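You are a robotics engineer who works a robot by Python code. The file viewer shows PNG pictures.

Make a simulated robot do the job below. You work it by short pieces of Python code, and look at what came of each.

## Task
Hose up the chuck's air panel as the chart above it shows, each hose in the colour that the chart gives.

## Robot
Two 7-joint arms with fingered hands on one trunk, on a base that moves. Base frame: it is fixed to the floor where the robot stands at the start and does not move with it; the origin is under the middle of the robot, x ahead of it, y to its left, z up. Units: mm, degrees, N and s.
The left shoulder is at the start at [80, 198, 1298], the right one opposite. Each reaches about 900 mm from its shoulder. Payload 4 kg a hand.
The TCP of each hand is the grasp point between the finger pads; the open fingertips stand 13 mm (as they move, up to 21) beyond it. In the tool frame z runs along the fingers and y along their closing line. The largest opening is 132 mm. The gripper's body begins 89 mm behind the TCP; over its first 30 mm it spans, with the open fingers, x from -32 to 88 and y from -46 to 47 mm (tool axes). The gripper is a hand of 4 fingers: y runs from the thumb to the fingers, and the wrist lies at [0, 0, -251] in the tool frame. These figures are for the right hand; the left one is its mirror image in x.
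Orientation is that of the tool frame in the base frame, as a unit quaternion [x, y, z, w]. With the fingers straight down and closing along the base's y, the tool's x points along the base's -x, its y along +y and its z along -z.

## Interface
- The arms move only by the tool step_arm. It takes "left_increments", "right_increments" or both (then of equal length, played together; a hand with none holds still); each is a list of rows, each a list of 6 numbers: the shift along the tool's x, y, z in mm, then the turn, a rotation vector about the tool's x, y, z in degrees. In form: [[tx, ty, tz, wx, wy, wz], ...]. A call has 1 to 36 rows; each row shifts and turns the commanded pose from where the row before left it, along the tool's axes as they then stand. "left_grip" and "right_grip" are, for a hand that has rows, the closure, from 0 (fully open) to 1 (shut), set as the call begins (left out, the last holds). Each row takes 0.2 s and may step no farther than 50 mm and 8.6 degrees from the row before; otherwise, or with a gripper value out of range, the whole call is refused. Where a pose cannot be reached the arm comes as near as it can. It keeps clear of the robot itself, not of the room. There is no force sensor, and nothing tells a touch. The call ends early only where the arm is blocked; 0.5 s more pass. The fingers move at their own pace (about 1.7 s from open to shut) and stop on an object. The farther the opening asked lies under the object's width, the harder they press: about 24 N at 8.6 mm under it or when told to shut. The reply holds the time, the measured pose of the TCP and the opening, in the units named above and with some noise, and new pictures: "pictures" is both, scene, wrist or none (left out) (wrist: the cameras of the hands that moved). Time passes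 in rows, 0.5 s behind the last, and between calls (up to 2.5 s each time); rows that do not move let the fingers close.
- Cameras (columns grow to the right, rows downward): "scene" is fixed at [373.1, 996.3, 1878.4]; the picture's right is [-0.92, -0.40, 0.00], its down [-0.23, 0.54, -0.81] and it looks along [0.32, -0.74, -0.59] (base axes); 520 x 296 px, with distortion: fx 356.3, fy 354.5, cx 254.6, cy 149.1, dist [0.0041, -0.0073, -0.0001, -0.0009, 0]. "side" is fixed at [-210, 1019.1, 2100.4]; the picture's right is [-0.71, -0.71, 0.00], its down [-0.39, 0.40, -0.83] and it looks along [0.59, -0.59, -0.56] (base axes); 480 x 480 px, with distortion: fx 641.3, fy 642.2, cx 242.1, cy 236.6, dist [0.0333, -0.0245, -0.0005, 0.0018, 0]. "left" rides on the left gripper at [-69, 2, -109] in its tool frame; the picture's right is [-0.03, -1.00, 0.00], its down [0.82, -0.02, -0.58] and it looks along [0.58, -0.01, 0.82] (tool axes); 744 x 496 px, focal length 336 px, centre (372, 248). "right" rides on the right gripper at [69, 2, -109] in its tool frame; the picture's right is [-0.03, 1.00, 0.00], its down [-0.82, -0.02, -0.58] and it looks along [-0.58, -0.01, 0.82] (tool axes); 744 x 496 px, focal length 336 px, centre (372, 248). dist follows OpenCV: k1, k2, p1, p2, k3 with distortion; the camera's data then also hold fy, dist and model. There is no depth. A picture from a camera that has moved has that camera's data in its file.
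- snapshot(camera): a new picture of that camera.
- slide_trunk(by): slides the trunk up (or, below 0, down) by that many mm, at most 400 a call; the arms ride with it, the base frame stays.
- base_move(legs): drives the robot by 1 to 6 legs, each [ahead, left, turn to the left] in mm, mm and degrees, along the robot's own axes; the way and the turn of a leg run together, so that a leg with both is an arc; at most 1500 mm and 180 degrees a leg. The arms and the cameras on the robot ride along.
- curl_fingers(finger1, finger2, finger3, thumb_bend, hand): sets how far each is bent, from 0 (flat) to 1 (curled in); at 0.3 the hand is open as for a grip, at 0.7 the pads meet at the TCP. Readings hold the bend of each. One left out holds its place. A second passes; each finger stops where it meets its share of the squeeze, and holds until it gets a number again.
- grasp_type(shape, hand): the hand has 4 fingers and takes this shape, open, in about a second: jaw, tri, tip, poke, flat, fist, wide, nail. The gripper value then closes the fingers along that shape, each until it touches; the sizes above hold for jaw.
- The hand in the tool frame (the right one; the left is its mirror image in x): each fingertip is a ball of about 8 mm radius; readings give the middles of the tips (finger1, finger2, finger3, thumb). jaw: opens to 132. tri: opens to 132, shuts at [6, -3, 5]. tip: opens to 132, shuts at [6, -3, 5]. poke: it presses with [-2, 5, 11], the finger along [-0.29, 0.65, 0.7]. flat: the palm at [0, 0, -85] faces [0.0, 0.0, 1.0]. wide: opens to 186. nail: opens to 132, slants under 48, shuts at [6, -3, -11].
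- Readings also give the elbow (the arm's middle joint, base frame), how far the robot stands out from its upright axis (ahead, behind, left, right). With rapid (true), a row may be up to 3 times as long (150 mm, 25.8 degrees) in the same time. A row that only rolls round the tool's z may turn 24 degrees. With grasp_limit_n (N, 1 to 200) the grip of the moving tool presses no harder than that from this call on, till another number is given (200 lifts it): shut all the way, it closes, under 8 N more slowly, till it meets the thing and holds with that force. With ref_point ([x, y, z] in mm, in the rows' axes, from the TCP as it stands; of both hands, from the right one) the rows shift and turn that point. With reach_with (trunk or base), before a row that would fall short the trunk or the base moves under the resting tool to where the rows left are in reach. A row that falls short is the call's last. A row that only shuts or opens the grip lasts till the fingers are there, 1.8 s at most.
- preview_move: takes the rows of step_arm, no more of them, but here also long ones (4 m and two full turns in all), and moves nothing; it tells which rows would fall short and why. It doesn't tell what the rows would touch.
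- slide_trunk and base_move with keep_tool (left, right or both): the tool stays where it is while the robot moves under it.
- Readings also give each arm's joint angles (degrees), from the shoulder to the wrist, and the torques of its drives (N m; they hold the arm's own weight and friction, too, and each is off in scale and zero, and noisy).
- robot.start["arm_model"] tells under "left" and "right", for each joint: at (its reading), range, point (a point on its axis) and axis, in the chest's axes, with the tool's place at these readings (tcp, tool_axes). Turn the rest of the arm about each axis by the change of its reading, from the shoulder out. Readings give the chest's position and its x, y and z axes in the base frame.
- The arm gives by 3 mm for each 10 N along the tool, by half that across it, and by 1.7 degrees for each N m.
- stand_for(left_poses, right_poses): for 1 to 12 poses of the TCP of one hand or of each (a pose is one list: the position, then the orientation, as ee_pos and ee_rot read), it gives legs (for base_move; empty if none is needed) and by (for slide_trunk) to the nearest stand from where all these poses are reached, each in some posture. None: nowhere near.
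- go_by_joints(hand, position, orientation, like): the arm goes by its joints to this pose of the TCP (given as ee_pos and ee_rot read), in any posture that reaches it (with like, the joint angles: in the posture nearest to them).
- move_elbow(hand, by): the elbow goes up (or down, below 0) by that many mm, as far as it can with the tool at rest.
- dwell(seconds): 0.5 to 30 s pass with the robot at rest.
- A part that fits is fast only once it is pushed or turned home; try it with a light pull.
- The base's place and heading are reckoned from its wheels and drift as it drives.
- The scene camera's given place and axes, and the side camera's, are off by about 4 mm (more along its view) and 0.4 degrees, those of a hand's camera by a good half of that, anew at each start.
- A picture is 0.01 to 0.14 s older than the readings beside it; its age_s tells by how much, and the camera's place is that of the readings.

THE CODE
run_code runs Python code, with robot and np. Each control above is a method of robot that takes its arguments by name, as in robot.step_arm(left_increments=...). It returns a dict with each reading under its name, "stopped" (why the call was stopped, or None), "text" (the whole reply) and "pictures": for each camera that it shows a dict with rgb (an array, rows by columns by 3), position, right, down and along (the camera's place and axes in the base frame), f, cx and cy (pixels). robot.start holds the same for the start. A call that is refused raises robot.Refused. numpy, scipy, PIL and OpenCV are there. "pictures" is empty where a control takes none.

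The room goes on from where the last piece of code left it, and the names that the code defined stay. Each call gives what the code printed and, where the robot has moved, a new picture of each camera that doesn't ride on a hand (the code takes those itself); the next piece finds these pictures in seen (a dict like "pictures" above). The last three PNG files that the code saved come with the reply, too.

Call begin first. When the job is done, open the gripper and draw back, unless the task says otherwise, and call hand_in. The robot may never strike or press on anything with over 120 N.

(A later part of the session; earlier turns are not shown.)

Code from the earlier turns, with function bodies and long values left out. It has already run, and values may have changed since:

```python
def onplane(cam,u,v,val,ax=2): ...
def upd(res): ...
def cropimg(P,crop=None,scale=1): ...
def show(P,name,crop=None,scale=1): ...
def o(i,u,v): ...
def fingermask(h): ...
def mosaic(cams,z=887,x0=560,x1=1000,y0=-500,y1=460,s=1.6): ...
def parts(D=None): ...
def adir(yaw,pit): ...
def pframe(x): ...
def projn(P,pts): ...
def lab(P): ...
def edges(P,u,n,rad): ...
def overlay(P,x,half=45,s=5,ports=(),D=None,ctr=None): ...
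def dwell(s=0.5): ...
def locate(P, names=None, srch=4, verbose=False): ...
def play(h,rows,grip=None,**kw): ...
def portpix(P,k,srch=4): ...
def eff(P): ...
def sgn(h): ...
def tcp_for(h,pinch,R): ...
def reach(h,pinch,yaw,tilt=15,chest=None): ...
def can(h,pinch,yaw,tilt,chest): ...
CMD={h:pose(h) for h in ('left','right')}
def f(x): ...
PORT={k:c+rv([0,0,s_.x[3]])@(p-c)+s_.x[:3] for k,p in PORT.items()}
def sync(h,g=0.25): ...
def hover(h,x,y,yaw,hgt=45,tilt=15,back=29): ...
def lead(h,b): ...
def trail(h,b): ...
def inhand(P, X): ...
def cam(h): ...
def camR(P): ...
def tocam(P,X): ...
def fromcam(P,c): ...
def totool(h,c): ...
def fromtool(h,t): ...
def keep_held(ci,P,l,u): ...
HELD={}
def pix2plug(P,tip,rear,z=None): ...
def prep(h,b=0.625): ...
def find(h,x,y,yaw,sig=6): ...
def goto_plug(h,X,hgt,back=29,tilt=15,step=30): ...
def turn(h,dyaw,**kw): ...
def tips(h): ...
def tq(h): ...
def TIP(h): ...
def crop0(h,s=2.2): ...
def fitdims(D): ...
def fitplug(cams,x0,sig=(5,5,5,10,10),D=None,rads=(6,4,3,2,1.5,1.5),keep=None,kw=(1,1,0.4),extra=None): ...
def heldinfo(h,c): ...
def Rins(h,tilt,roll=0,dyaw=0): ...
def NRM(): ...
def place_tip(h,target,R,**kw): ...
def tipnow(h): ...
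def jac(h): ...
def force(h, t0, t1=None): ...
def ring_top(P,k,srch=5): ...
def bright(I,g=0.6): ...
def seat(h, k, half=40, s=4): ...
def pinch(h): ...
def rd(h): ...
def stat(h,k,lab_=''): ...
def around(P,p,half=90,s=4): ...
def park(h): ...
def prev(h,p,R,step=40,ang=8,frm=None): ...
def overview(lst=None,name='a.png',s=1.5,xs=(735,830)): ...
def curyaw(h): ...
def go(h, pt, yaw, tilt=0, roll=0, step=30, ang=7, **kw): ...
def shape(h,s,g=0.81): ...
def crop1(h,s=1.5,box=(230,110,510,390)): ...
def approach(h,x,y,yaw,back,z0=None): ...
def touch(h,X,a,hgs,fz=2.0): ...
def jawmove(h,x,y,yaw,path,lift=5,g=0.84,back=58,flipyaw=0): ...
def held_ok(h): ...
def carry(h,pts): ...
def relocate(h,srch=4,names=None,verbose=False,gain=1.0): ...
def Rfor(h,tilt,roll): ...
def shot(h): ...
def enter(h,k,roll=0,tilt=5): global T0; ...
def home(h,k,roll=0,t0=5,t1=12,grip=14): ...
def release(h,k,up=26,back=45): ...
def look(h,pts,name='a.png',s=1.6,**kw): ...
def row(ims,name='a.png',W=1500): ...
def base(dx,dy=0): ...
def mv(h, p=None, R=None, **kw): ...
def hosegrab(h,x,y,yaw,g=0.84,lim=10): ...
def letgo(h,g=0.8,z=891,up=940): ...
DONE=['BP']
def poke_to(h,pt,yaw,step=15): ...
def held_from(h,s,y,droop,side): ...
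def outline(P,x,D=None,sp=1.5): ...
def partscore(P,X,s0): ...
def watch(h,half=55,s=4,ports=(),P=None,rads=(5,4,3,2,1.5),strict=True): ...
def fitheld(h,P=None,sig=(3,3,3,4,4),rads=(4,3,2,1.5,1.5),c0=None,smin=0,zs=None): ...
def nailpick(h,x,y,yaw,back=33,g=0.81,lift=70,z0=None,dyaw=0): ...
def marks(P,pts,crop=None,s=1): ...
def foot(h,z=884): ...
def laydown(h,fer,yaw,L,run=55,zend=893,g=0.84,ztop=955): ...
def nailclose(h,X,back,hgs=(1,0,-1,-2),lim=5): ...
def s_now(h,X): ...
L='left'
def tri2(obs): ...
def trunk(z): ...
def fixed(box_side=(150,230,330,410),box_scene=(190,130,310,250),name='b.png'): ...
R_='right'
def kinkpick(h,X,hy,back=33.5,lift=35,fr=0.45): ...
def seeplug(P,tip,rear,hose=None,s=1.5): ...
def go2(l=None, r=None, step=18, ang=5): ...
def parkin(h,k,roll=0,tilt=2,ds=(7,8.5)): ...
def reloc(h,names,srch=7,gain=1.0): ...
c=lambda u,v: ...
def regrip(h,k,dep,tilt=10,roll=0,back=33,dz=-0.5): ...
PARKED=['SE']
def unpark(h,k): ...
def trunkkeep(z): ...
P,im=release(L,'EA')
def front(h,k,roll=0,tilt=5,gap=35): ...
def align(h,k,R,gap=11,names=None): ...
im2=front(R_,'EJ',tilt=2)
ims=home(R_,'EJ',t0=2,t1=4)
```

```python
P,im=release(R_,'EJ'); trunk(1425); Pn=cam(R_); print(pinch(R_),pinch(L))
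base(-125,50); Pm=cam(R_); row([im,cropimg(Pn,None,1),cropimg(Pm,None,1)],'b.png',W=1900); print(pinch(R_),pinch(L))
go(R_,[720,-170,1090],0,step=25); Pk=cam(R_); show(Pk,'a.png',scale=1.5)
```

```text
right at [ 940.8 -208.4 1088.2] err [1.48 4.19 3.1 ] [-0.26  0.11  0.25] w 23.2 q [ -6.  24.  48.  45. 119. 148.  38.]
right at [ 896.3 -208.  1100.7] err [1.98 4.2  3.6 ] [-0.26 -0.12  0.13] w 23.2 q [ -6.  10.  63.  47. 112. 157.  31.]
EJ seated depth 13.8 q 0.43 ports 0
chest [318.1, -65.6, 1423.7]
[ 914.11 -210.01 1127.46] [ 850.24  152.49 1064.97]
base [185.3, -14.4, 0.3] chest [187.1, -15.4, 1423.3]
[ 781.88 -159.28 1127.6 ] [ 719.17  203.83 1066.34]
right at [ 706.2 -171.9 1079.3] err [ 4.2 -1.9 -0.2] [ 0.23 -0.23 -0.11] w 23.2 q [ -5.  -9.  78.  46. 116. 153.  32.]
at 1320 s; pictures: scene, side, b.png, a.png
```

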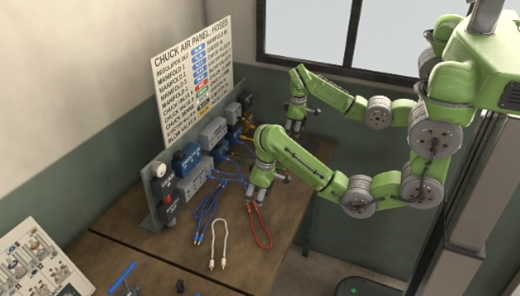

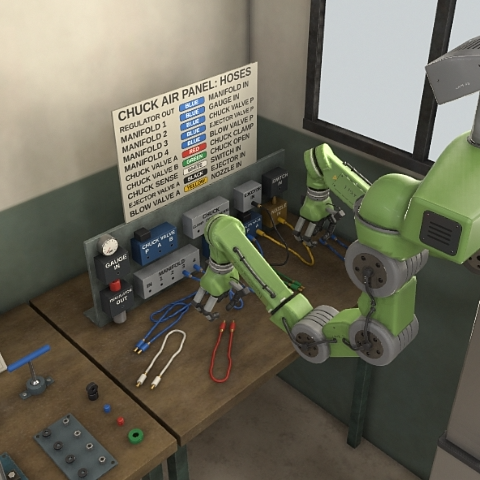

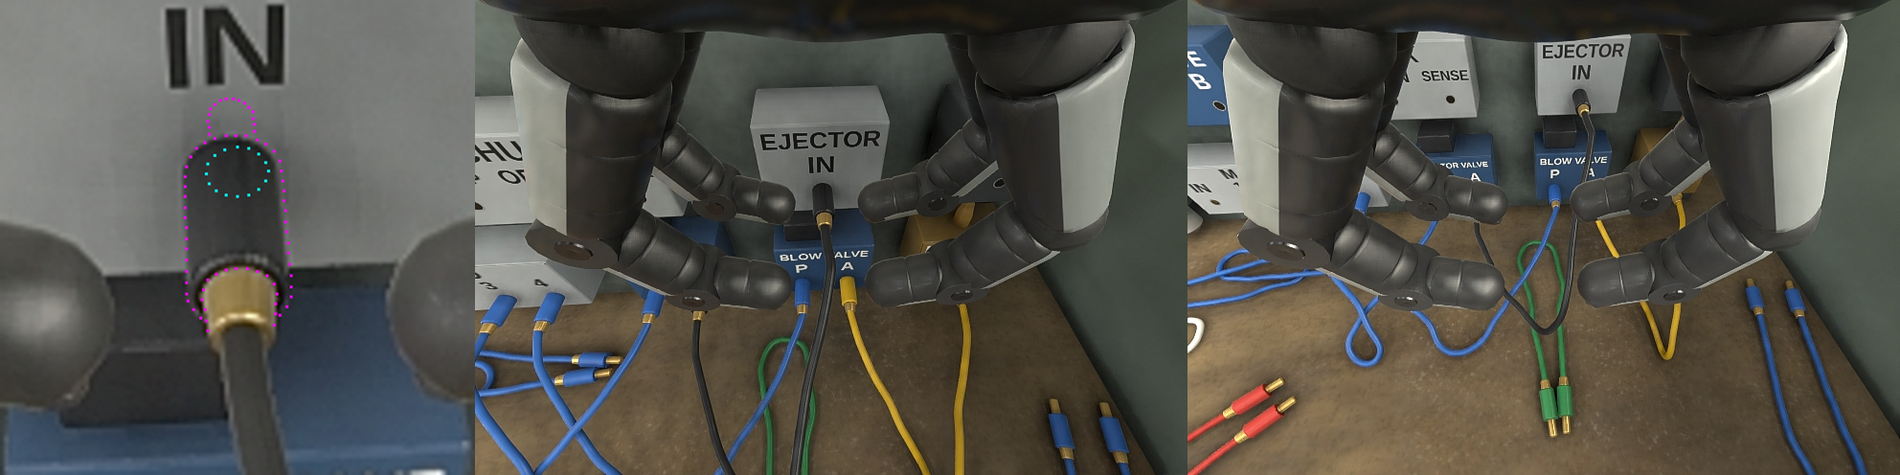

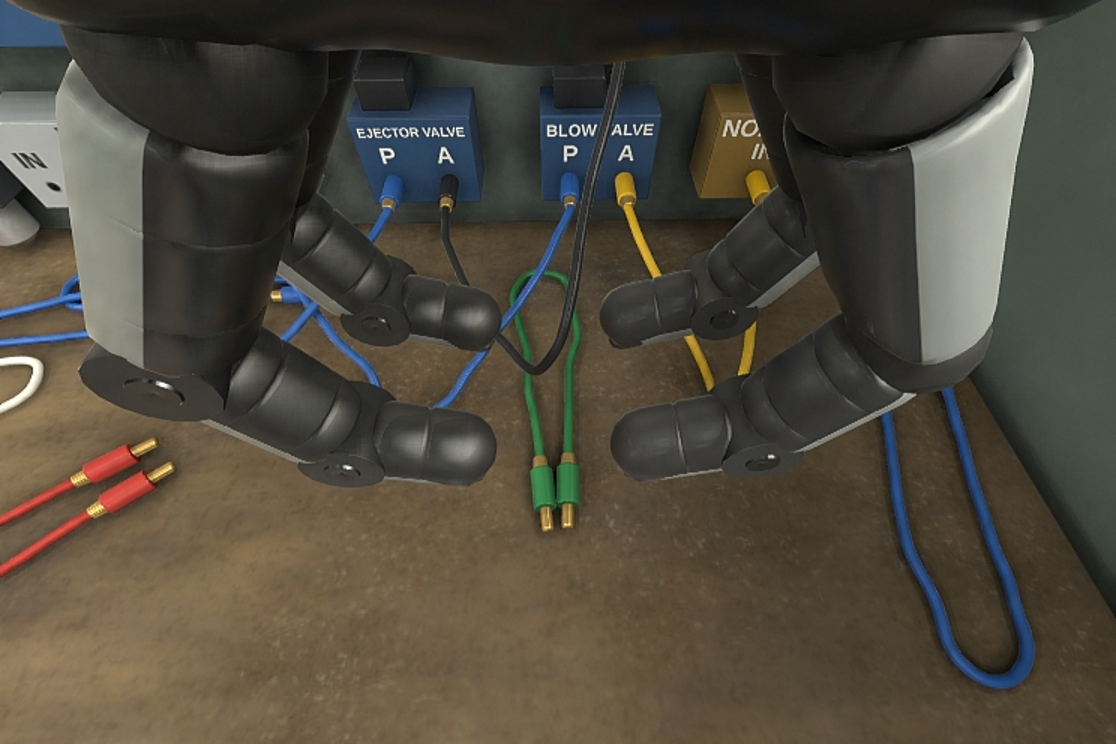

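```python
go(R_,[690,-300,1120],0,tilt=10,step=35); go(L,[760,230,1080],-57,tilt=0,step=30,ang=8)
base(25,40); trunk(1360); print(pinch(R_),pinch(L))
shape(L,'jaw',0.84); go(L,[815,232,960],-57); P=cam(L); marks(P,[[826,215,883],[806,246,883]]).resize((1116,744)).save('a.png')
```

```text
base [210.3, 25.9, 0.1] chest [218.0, 29.1, 1432.1]
chest [215.4, 25.8, 1362.0]
[ 716.05 -259.   1047.83] [ 786.87  270.72 1010.01]
at 1332 s; pictures: scene, side, a.png
```

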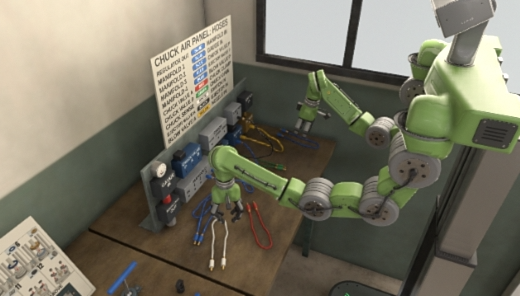

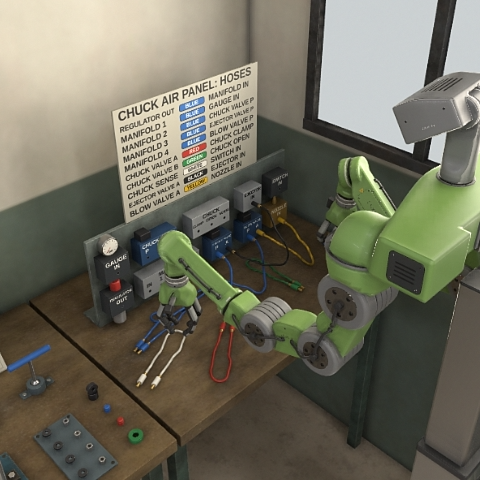

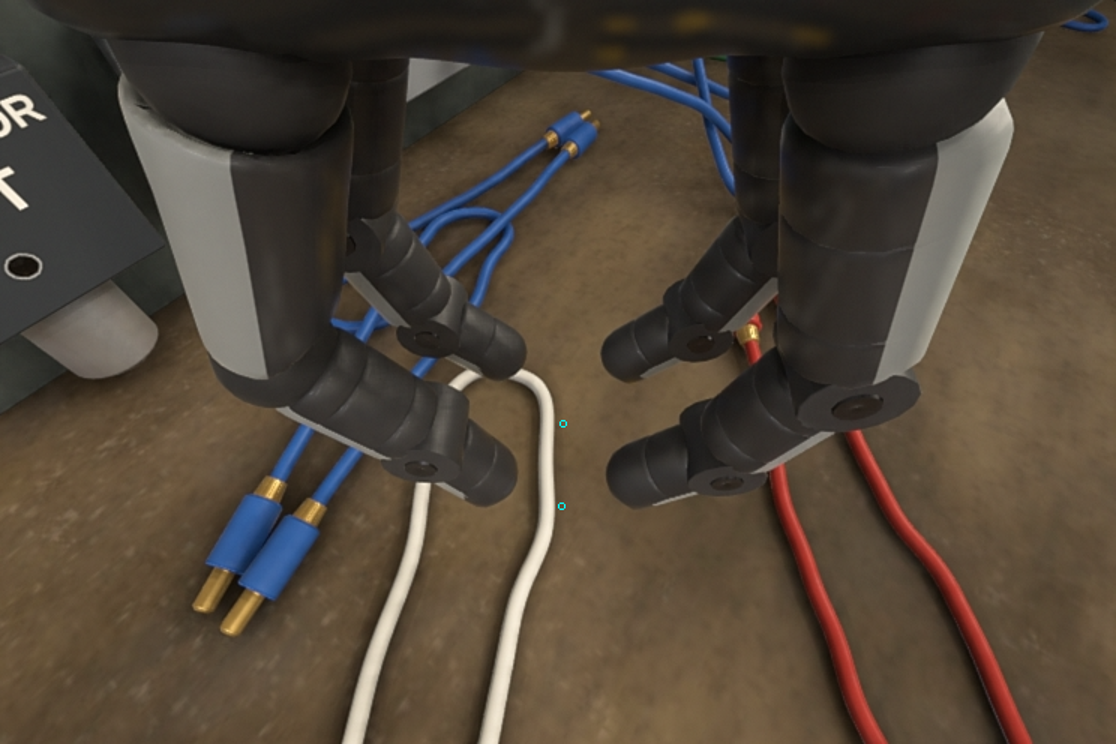

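```python
def pixhose(P,a,b,s=1.5):
    p=onplane(P,a[0]/s,a[1]/s,883); q=onplane(P,b[0]/s,b[1]/s,883); yw=np.degrees(np.arctan2(*(p-q)[1::-1])); print(p,yw); return p[0],p[1],yw
x,y,yw=pixhose(P,(546,424),(546,506))
ims=hosegrab(L,x,y,yw); print(tips(L)[:,1])
go(L,[x-5,y-5,960],yw,step=15); ims.append(crop1(L,1.2)); trunk(1425)
go(L,[790,190,1100],-70,step=18); ims.append(crop1(L,1.2)); row(ims)
go(L,[735,70,1110],-125,step=22,ang=7); go(L,[700,-15,1100],-178,step=22,ang=7)
S,C=fixed((190,210,370,390),(220,110,340,230))
```

```text
[831.88 219.53 883.  ] -55.161811827870146
down at 1.0 Fz -4.1
[ 6.   5.5 -5.3 -5.8]
chest [214.9, 23.8, 1421.7]
at 1350 s; pictures: scene, side, a.png, b.png
```

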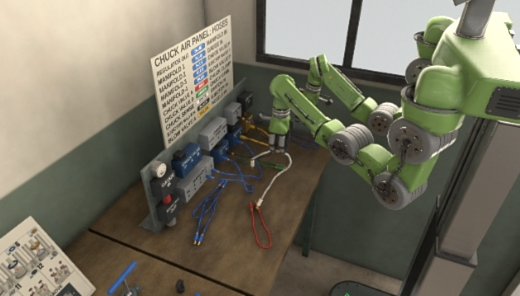

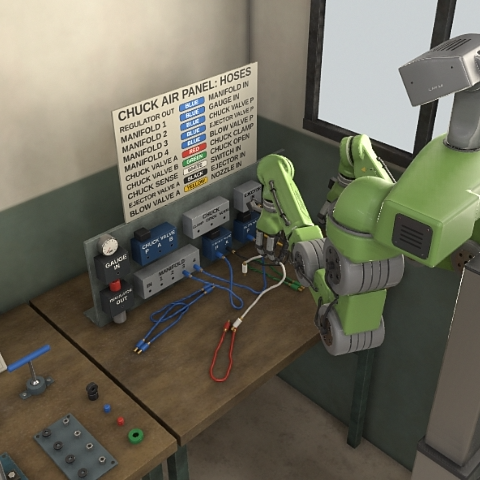

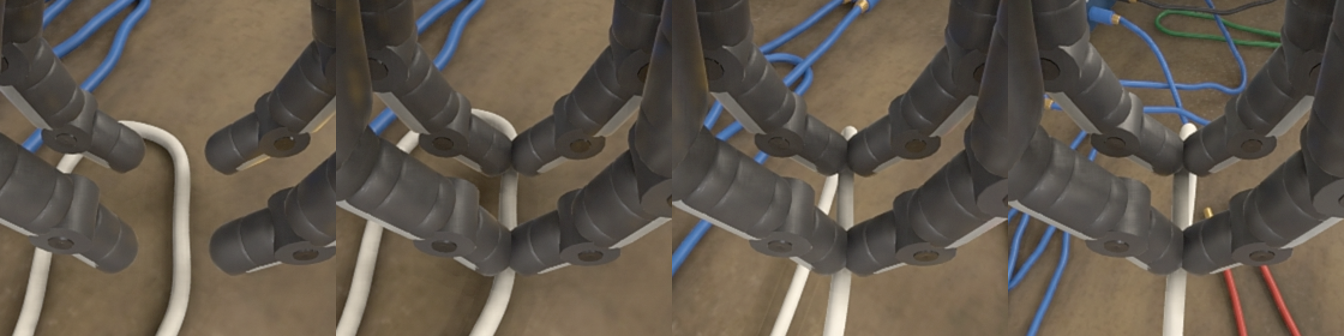

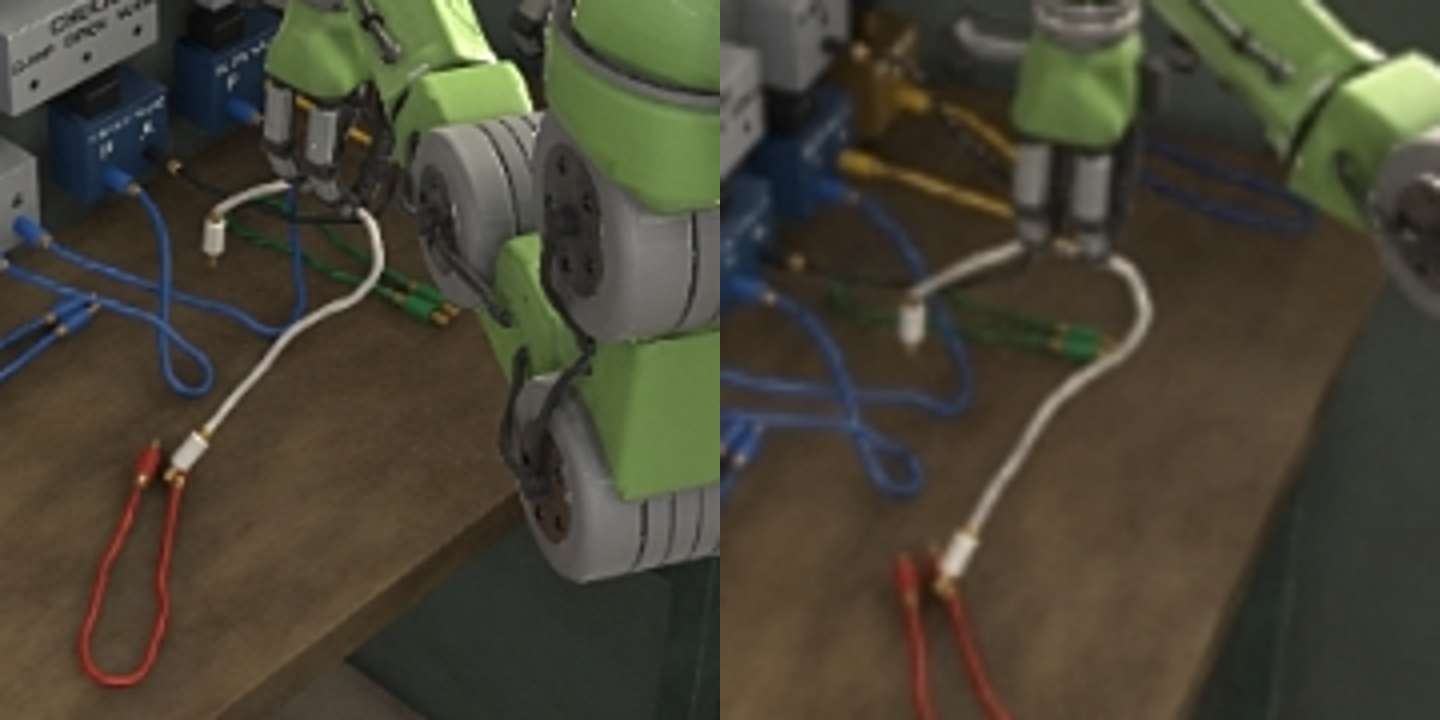

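```python
go(L,[700,-85,1100],-180,step=15); S,C=fixed((190,210,370,390),(220,110,340,230),name='c.png')
for w in [(680,-85,1040),(635,-85,970),(590,-85,915),(565,-85,893)]: go(L,w,-180,step=12)
P=cam(L); show(P,'a.png'); S,C=fixed((190,230,370,410),(220,130,340,250))
```

```text
at 1361 s; pictures: scene, side, c.png, a.png, b.png
```

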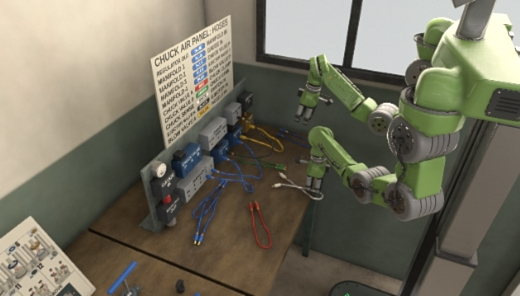

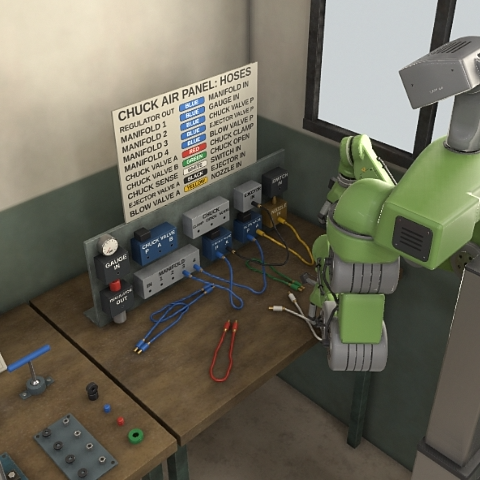

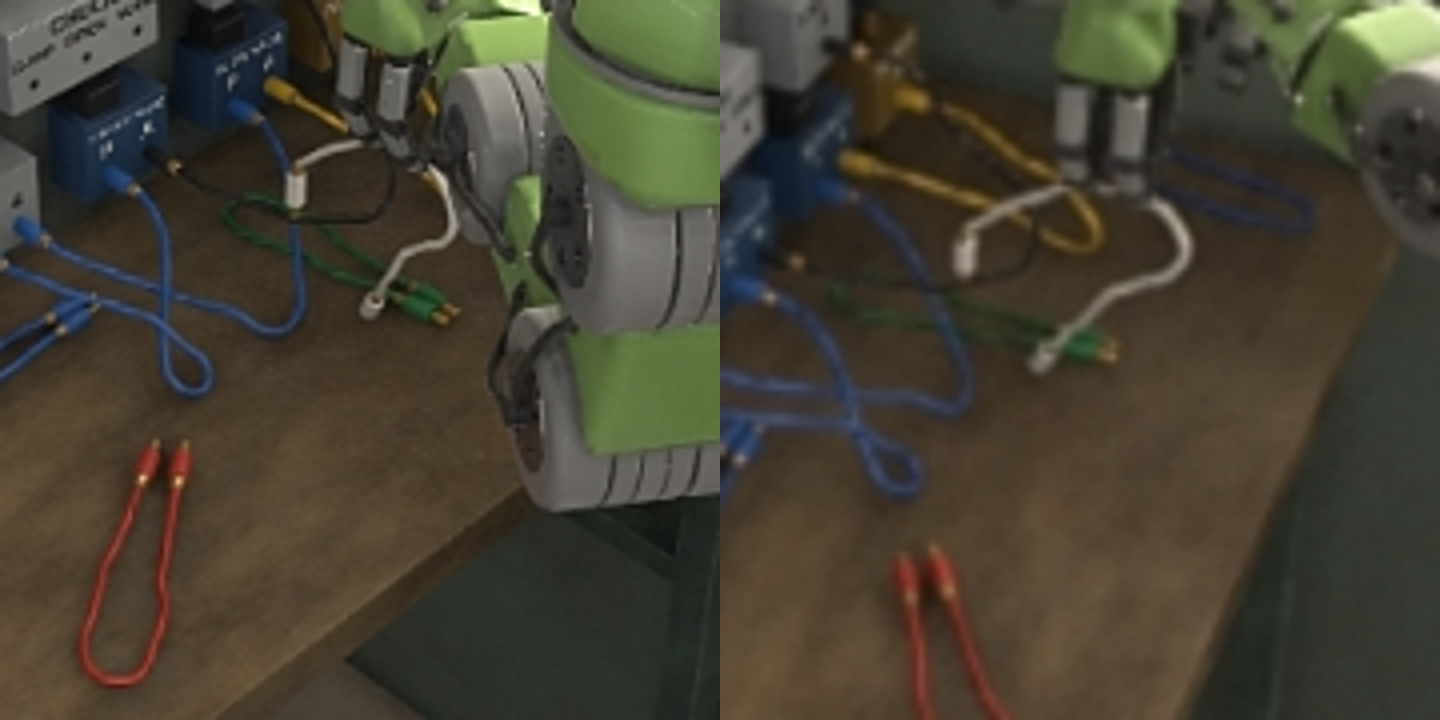

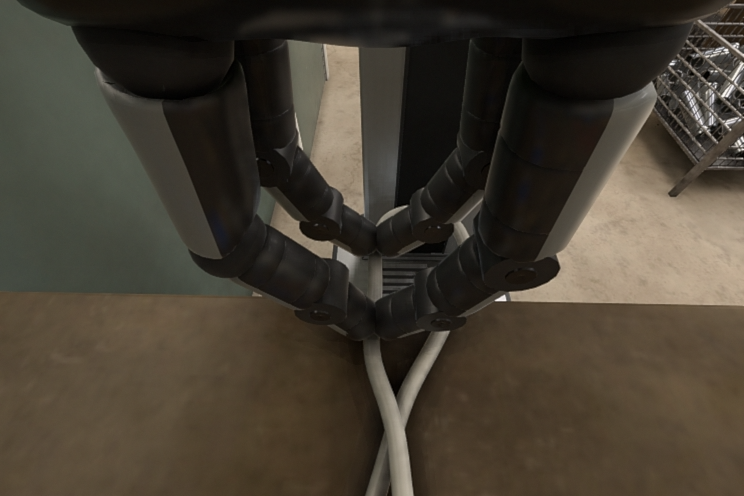

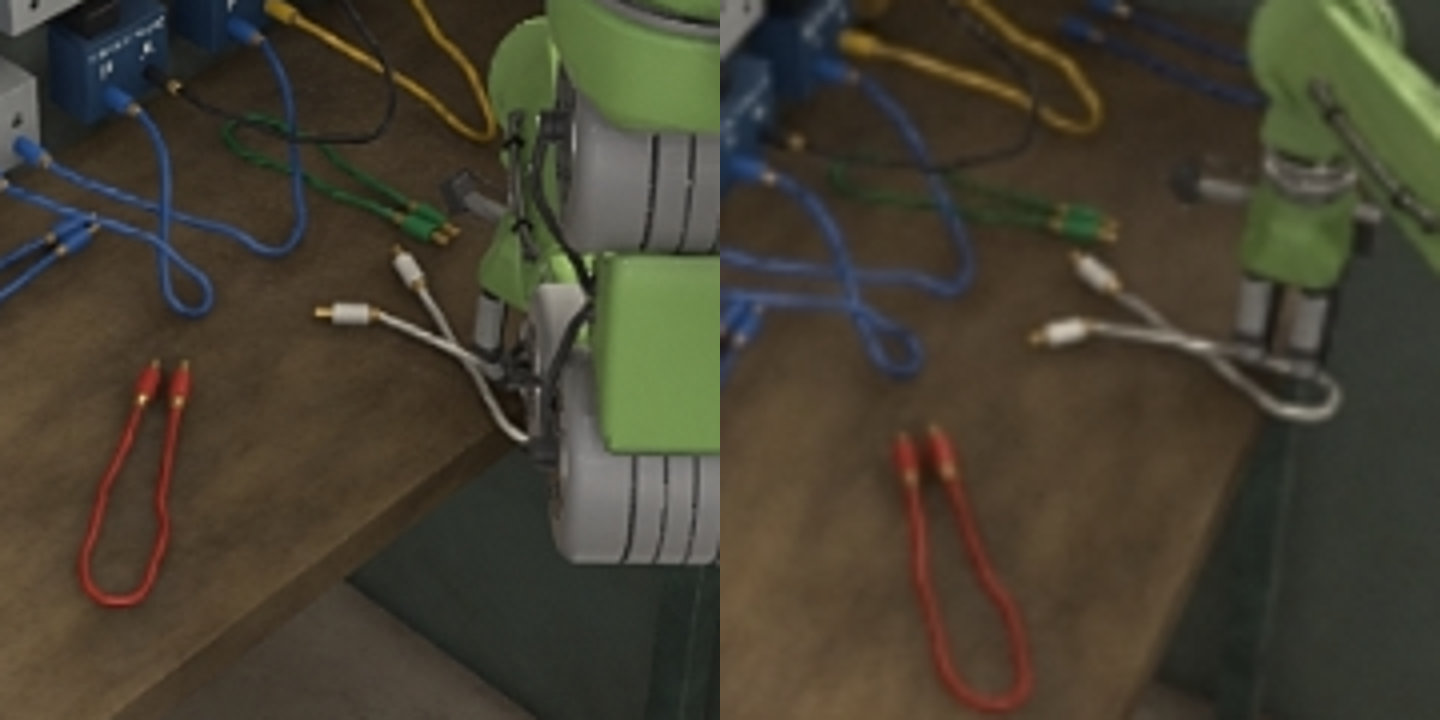

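```python
go(L,[565,-85,890],-180,step=5); play(L,[[0]*6],grip=0.8,grasp_limit_n=20); go(L,[575,-85,950],-180,step=12)
go(R_,[700,-330,1090],0,tilt=10)
go(L,[680,-20,1000],0,step=30,ang=8); trunk(1385)
cams=look(L,[(690,-60,990),(700,-70,950)],name='a.png',s=3.5,x0=580,x1=830,y0=-220,y1=100); show(cams[1],'b.png',scale=1.5)
```

```text
chest [213.2, 23.3, 1386.4]
at 1375 s; pictures: scene, side, a.png, b.png
```

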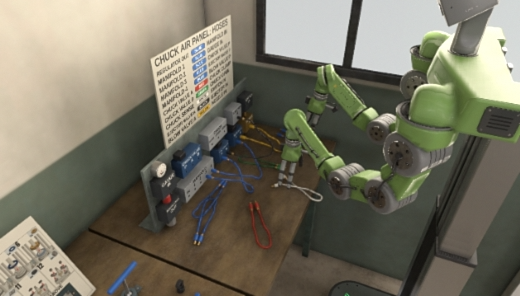

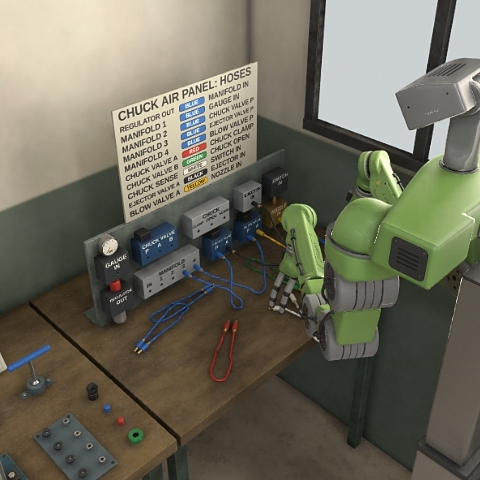

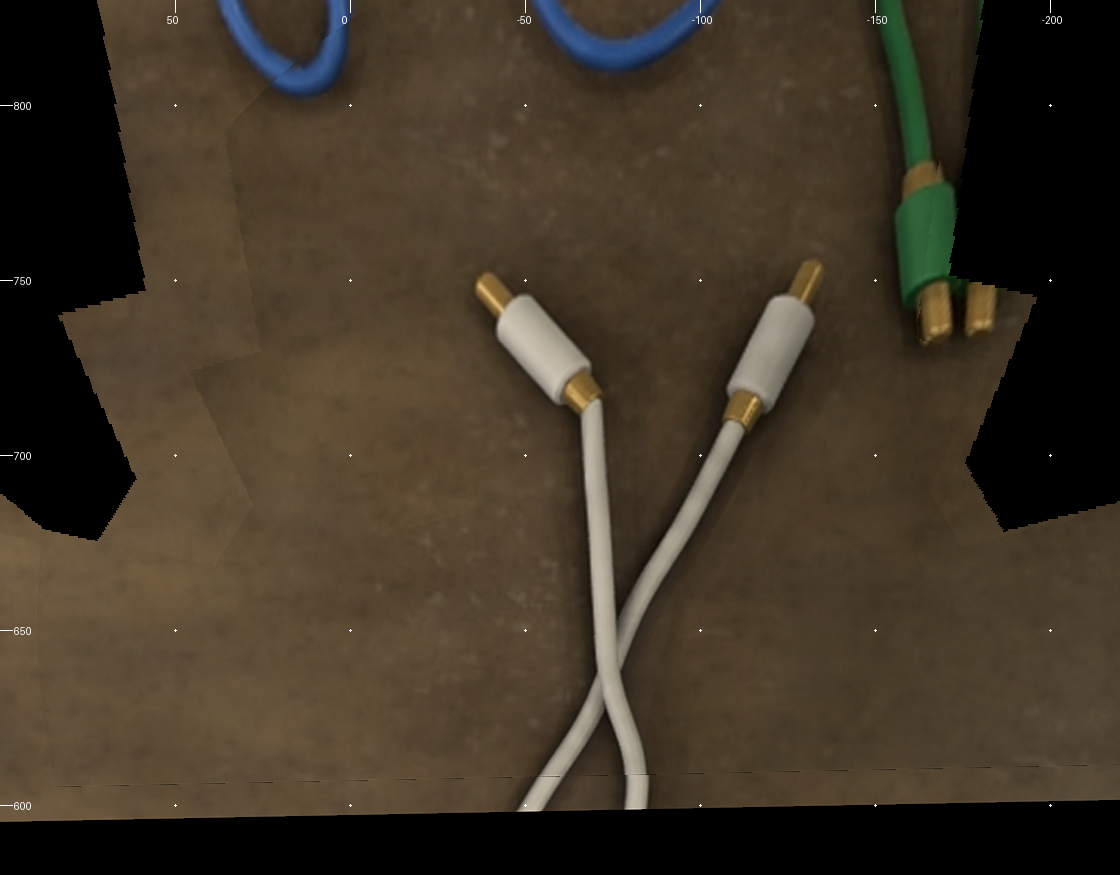

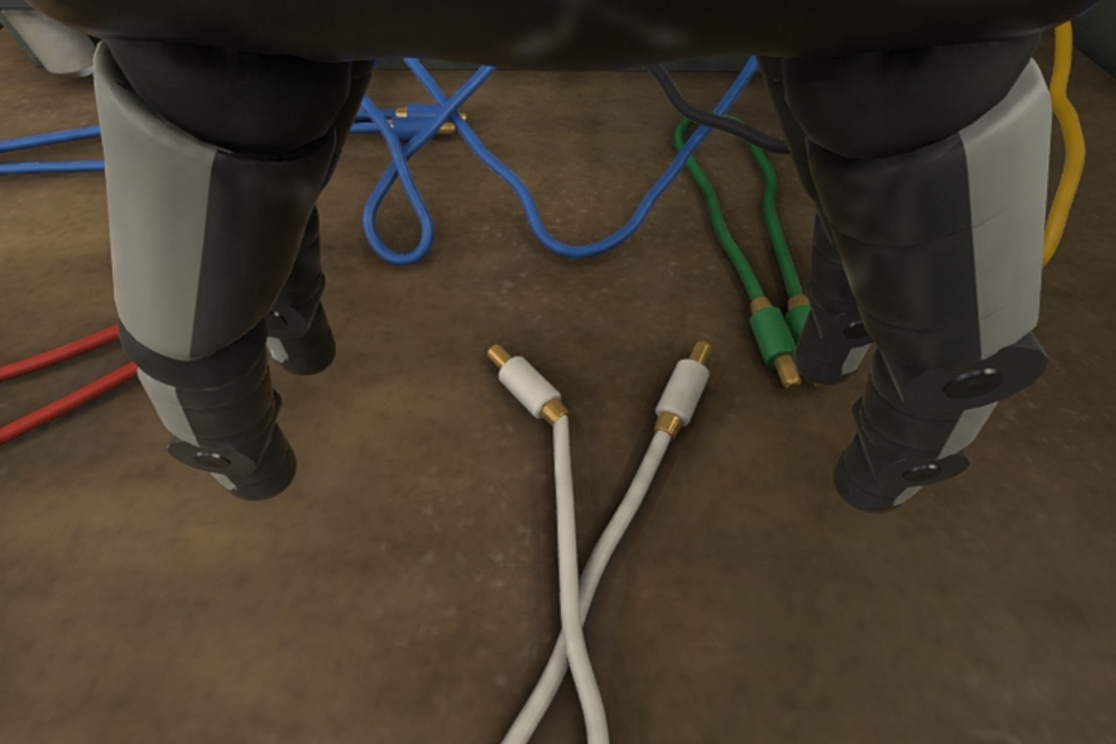

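```python
P=cams[1]; Xr,hr=seeplug(P,(703,346),(665,433),(635,500)); Xl,hl=seeplug(P,(492,350),(561,418),(566,500))
go(L,[720,60,1020],0,step=35); go(L,[720,260,1020],0,step=40)
go(R_,[715,-90,1010],20,step=35); base(0,-45); shape(R_,'nail',0.81)
P,X,a=approach(R_,Xl[0],Xl[1],Xl[3],-8); ims=[crop1(R_,1.2)]
nailclose(R_,X,-8); ims.append(crop1(R_,1.2)); mv(R_,CMD[R_][0]+[0,0,25],step=6); ims.append(crop1(R_,1.2)); row(ims)
```

```text
plug [ 752.35 -131.55  887.01  -25.99    0.03] q 0.73 hose -25.600210038730502
plug [749.39 -37.98 887.    41.52  -0.04] q 0.87 hose 3.8616625471911146
base [208.0, -22.7, 0.3] chest [213.6, -25.5, 1407.6]
plug [750.34 -40.61 887.    41.74   0.03] q 0.87
plug [750.55 -39.13 887.01  41.89   0.  ] q 0.87
down at -2 [np.float64(0.4), np.float64(-1.3), np.float64(-1.5), np.float64(-3.7)]
[ 13.1   6.6  -5.2 -12.6]
at 1394 s; pictures: scene, side, a.png
```

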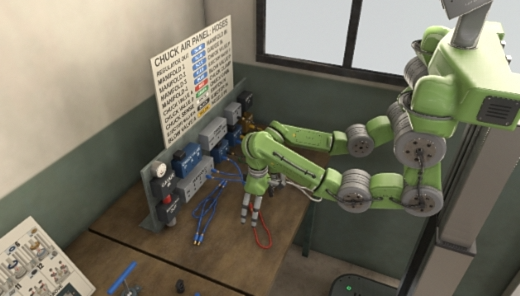

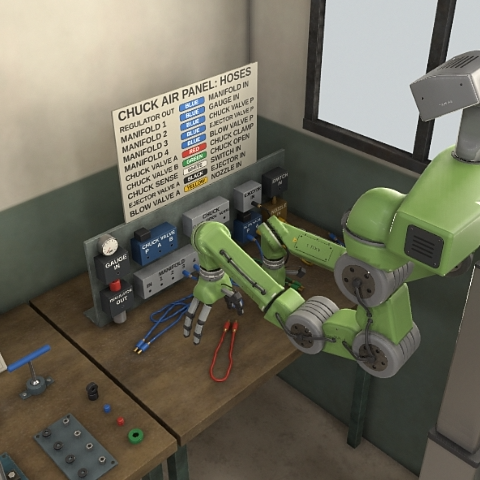

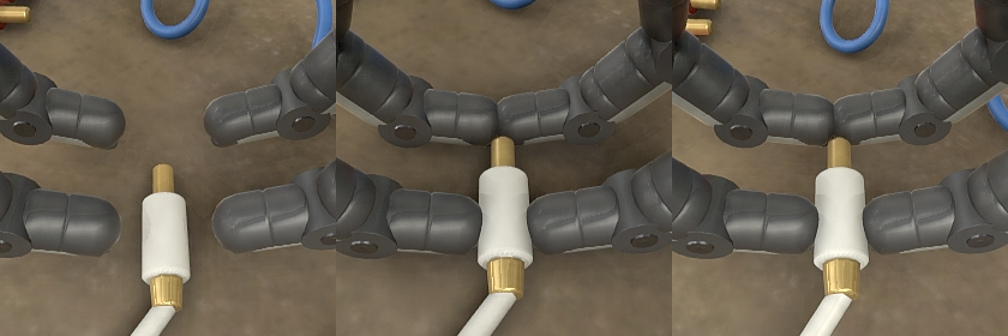

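```python
def fpos(f,yaw,z,back=-8): return np.r_[np.array(f)+(47.5-back)*adir(yaw,0)[:2],z]
go(R_,fpos((705,-140),-5,912),-5,step=12,ang=6); go(R_,fpos((678,-222),-50,905),-50,step=12,ang=6); go(R_,fpos((675,-225),-50,886.3),-50,step=6)
ims=[crop1(R_,1.2)]; play(R_,[[0]*6],grip=0.81,grasp_limit_n=20); ims.append(crop1(R_,1.2))
go(R_,fpos((675,-225),-50,930),-50,step=12); go(R_,[670,-170,990],0,step=25); P=cam(R_); show(P,'a.png',scale=1.5); row(ims,'b.png')
```

```text
at 1406 s; pictures: scene, side, a.png, b.png
```

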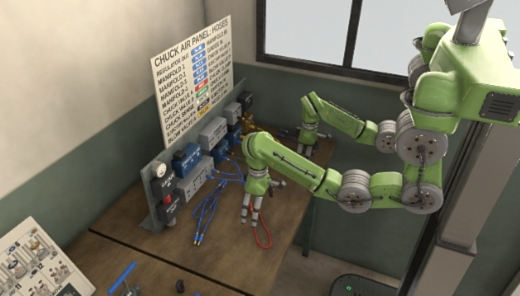

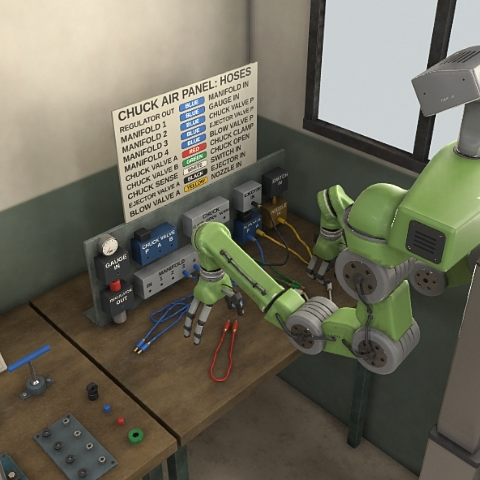

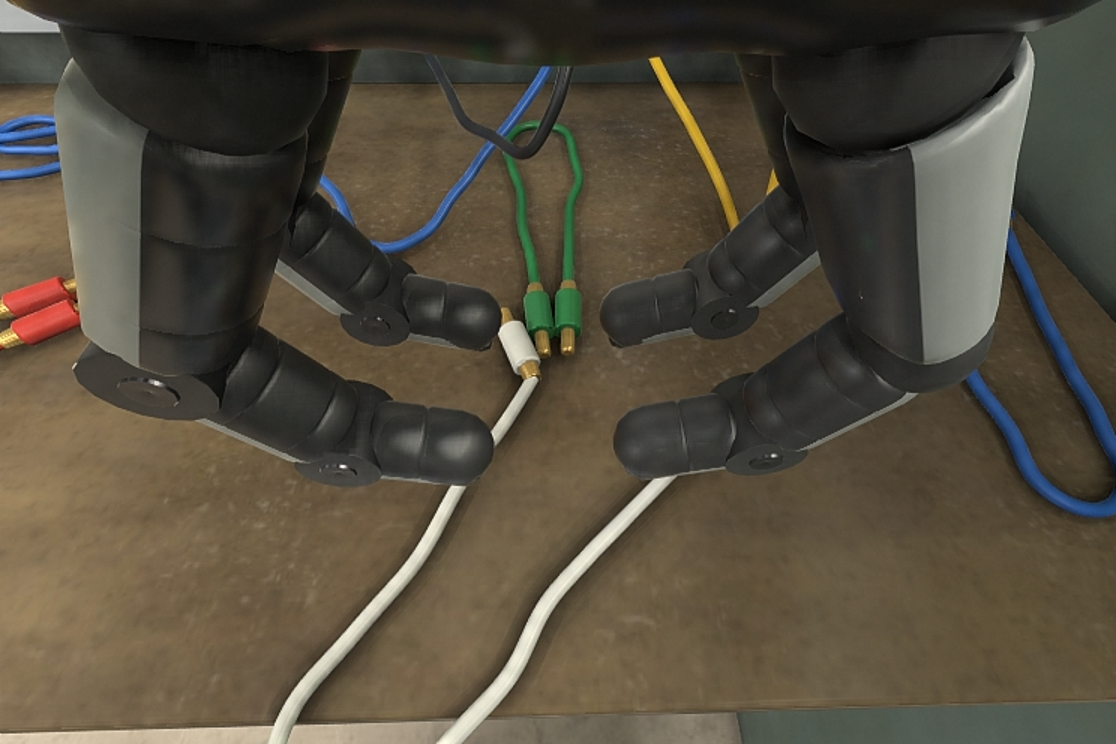

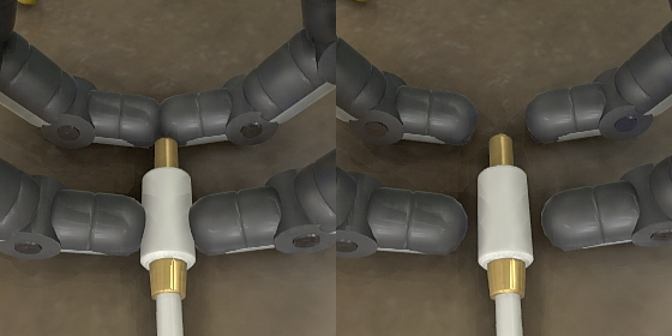

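```python
x,y,yw=pixhose(P,(527,394),(480,463))
go(R_,[690,-340,1060],0,tilt=10,step=35)
go(L,[700,-20,1000],-20,step=40)
ims=hosegrab(L,x,y,yw); print(tips(L)[:,1])
go(L,[x-12,y+12,905],yw,step=8); go(L,[705,15,905],15,step=12,ang=5); ims.append(crop1(L,1.2))
go(L,[704,12,892],15,step=6); go(L,[698,-22,892],5,step=6); ims.append(crop1(L,1.2))
play(L,[[0]*6],grip=0.8,grasp_limit_n=20); go(L,[698,-22,940],5,step=12); row(ims,'b.png')
cams=look(L,[(695,-50,960)],name=None); show(cams[0],'a.png',scale=1.5)
```

```text
[ 714.9  -159.15  883.  ] -29.931595769799106
down at 3.0 Fz -2.2
[  9.7   6.3 -12.6  -8.7]
at 1430 s; pictures: scene, side, b.png, a.png
```

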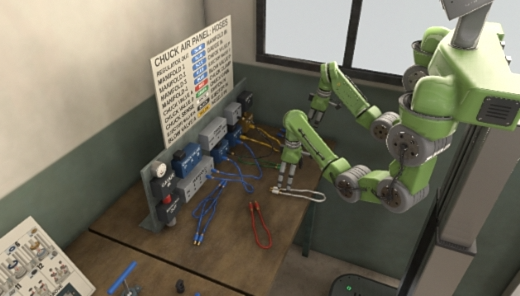

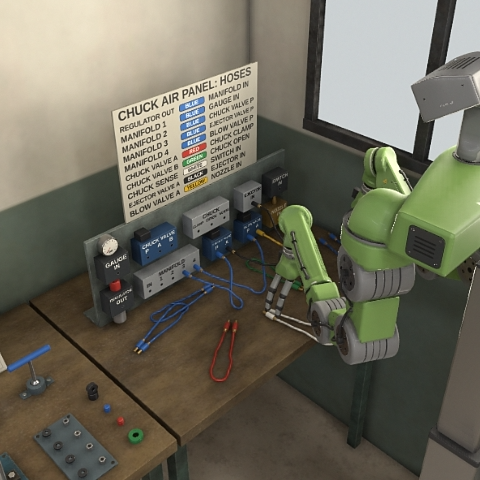

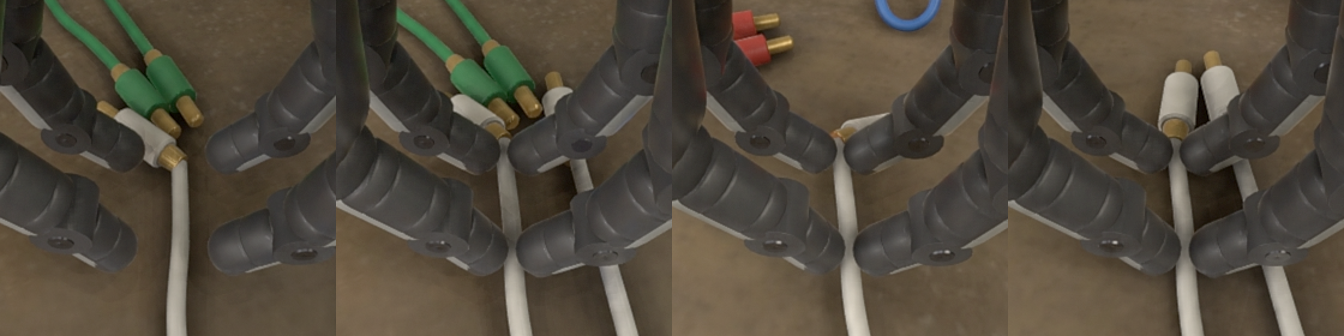

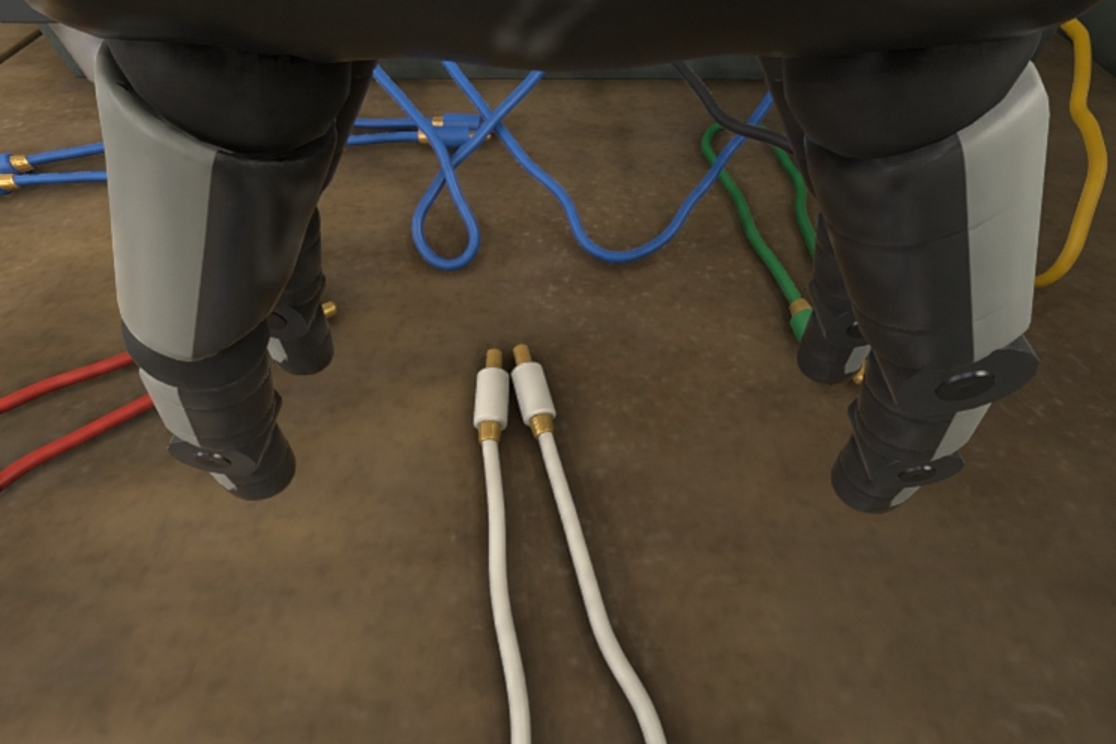

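```python
def splay(h,x,y,yaw,Lg,fer,head,legyaw,run=46,g=0.88):
    ims=hosegrab(h,x,y,yaw,g=g); print(tips(h)[:,1]); c=np.array([fer[0],fer[1],0])-Lg*adir(legyaw,0); a=adir(head,0)
    go(h,[x,y,950],yaw,step=12); go(h,c+run*a+[0,0,950],legyaw,step=15); dwell(0.5); ims.append(crop1(h,1.2))
    go(h,c+(run-6)*a+[0,0,930],legyaw,step=8); go(h,c+16*a+[0,0,903],legyaw,step=8); go(h,c+[0,0,892],legyaw,step=6); ims.append(crop1(h,1.2))
    play(h,[[0]*6],grip=0.84,grasp_limit_n=20); go(h,c+[0,0,945],legyaw,step=12); return ims
P=cams[0]; Xr,hr=seeplug(P,(520,348),(544,433),(570,520)); Xl,hl=seeplug(P,(495,352),(488,441),(495,520))
x,y,yw=pixhose(P,(559,478),(588,580)); Lg=np.linalg.norm(Xr[:2]-47.5*adir(Xr[3],0)[:2]-[x,y]); print(Lg)
o=3*adir(yw-90,0)
ims=splay(L,x+o[0],y+o[1],yw,Lg,(702,-78),-50,0); row(ims,'b.png')
go(L,[690,-60,965],0); P=cam(L); show(P,'a.png',scale=1.5)
```

```text
plug [753.03 -27.97 887.01  16.01   0.01] q 0.87 hose 17.240728794582203
plug [750.62 -16.04 887.     2.6   -0.01] q 0.87 hose 9.598808599069777
[689.58 -47.71 883.  ] 15.88912864535126
18.990203491409076
down at 1.0 Fz -3.9
[10.1  7.9 -9.  -8.2]
left at [670.7 -57.2 953. ] err [-2.39 -1.68 -2.  ] [ 0.34  0.05 -0.02] w 0.1 q [-32.   3.  41.  68. 120. 147.  78.]
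left at [665.4 -79.5 901.2] err [ 0.39 -1.5   4.2 ] [-0.11 -0.11 -0.34] w 0.1 q [-35.   6.  31.  68. 132. 132.  76.]
at 1452 s; pictures: scene, side, b.png, a.png
```

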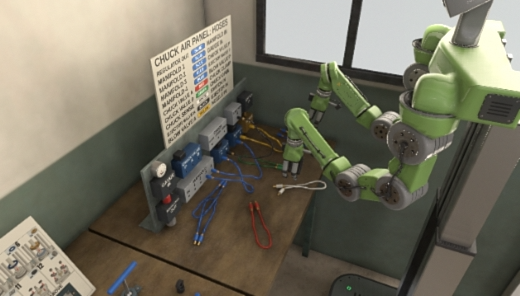

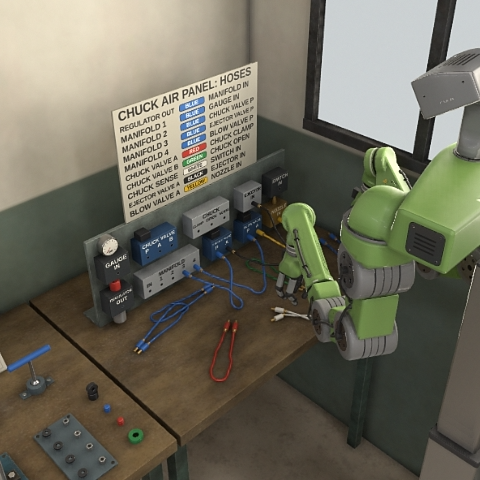

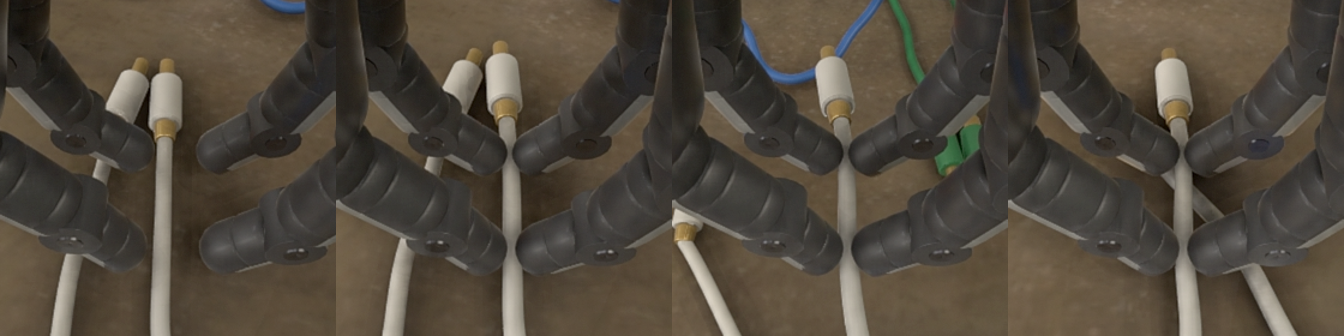

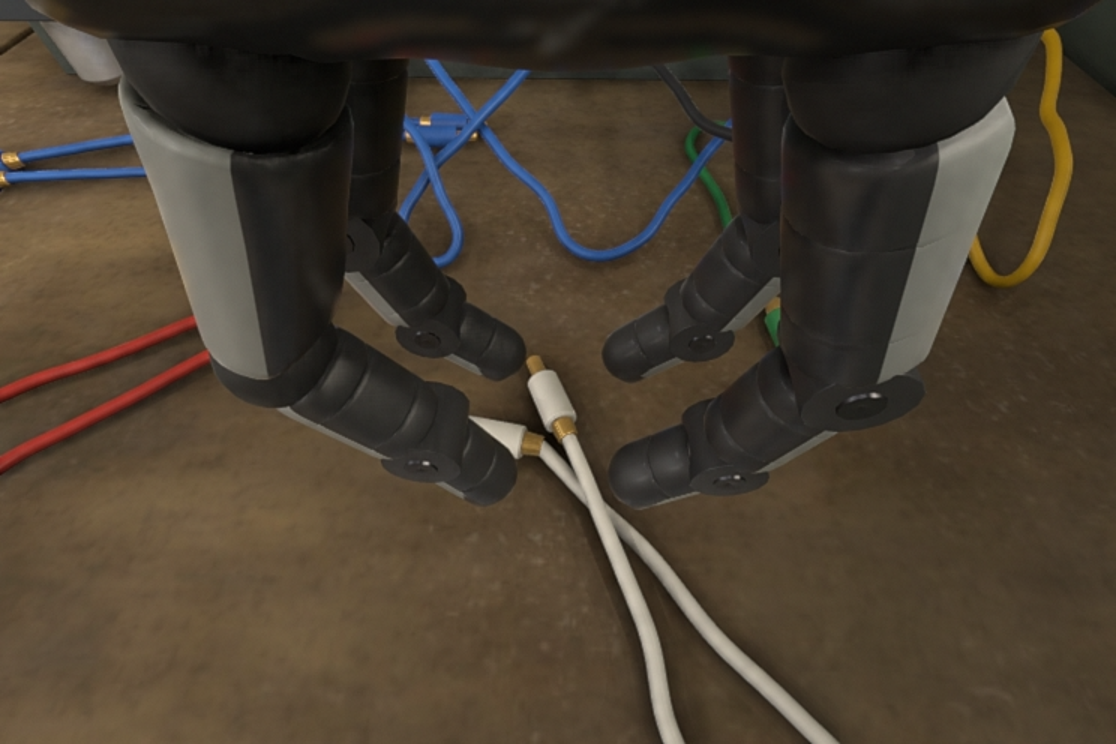

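```python
Xt,ht=seeplug(P,(533,359),(569,436),(600,515))
def sweep(h,f,a0,a1,yaw=0,r=38,z=891.5):
    pt=lambda a,z: np.r_[np.array(f)[:2]+r*adir(a,0)[:2],z]
    poke_to(h,pt(a0,930),yaw); poke_to(h,pt(a0,z),yaw,step=8); ims=[crop1(h,1.2)]
    for a in np.linspace(a0,a1,max(2,int(abs(a1-a0)/15)+1))[1:]: poke_to(h,pt(a,z),yaw,step=10)
    ims.append(crop1(h,1.2)); poke_to(h,pt(a1,935),yaw,step=12); return ims
upd(robot.grasp_type(shape='poke',hand=L)); print(tips(L))
f=Xt[:3]-47.5*adir(Xt[3],0); ims=sweep(L,f,48,-38); row(ims,'b.png')
cams=look(L,[(700,-65,965)],name=None); P=cams[0]; show(P,'a.png',scale=1.5)
```

```text
plug [746.21 -43.41 887.    22.42  -0.06] q 0.80 hose 21.448353027431132
[[-18.2  10.6 -32. ]
 [ 17.5  10.5 -31.6]
 [ 18.   -9.1 -29.9]
 [ -2.1   3.9   6.1]]
at 1464 s; pictures: scene, side, b.png, a.png
```

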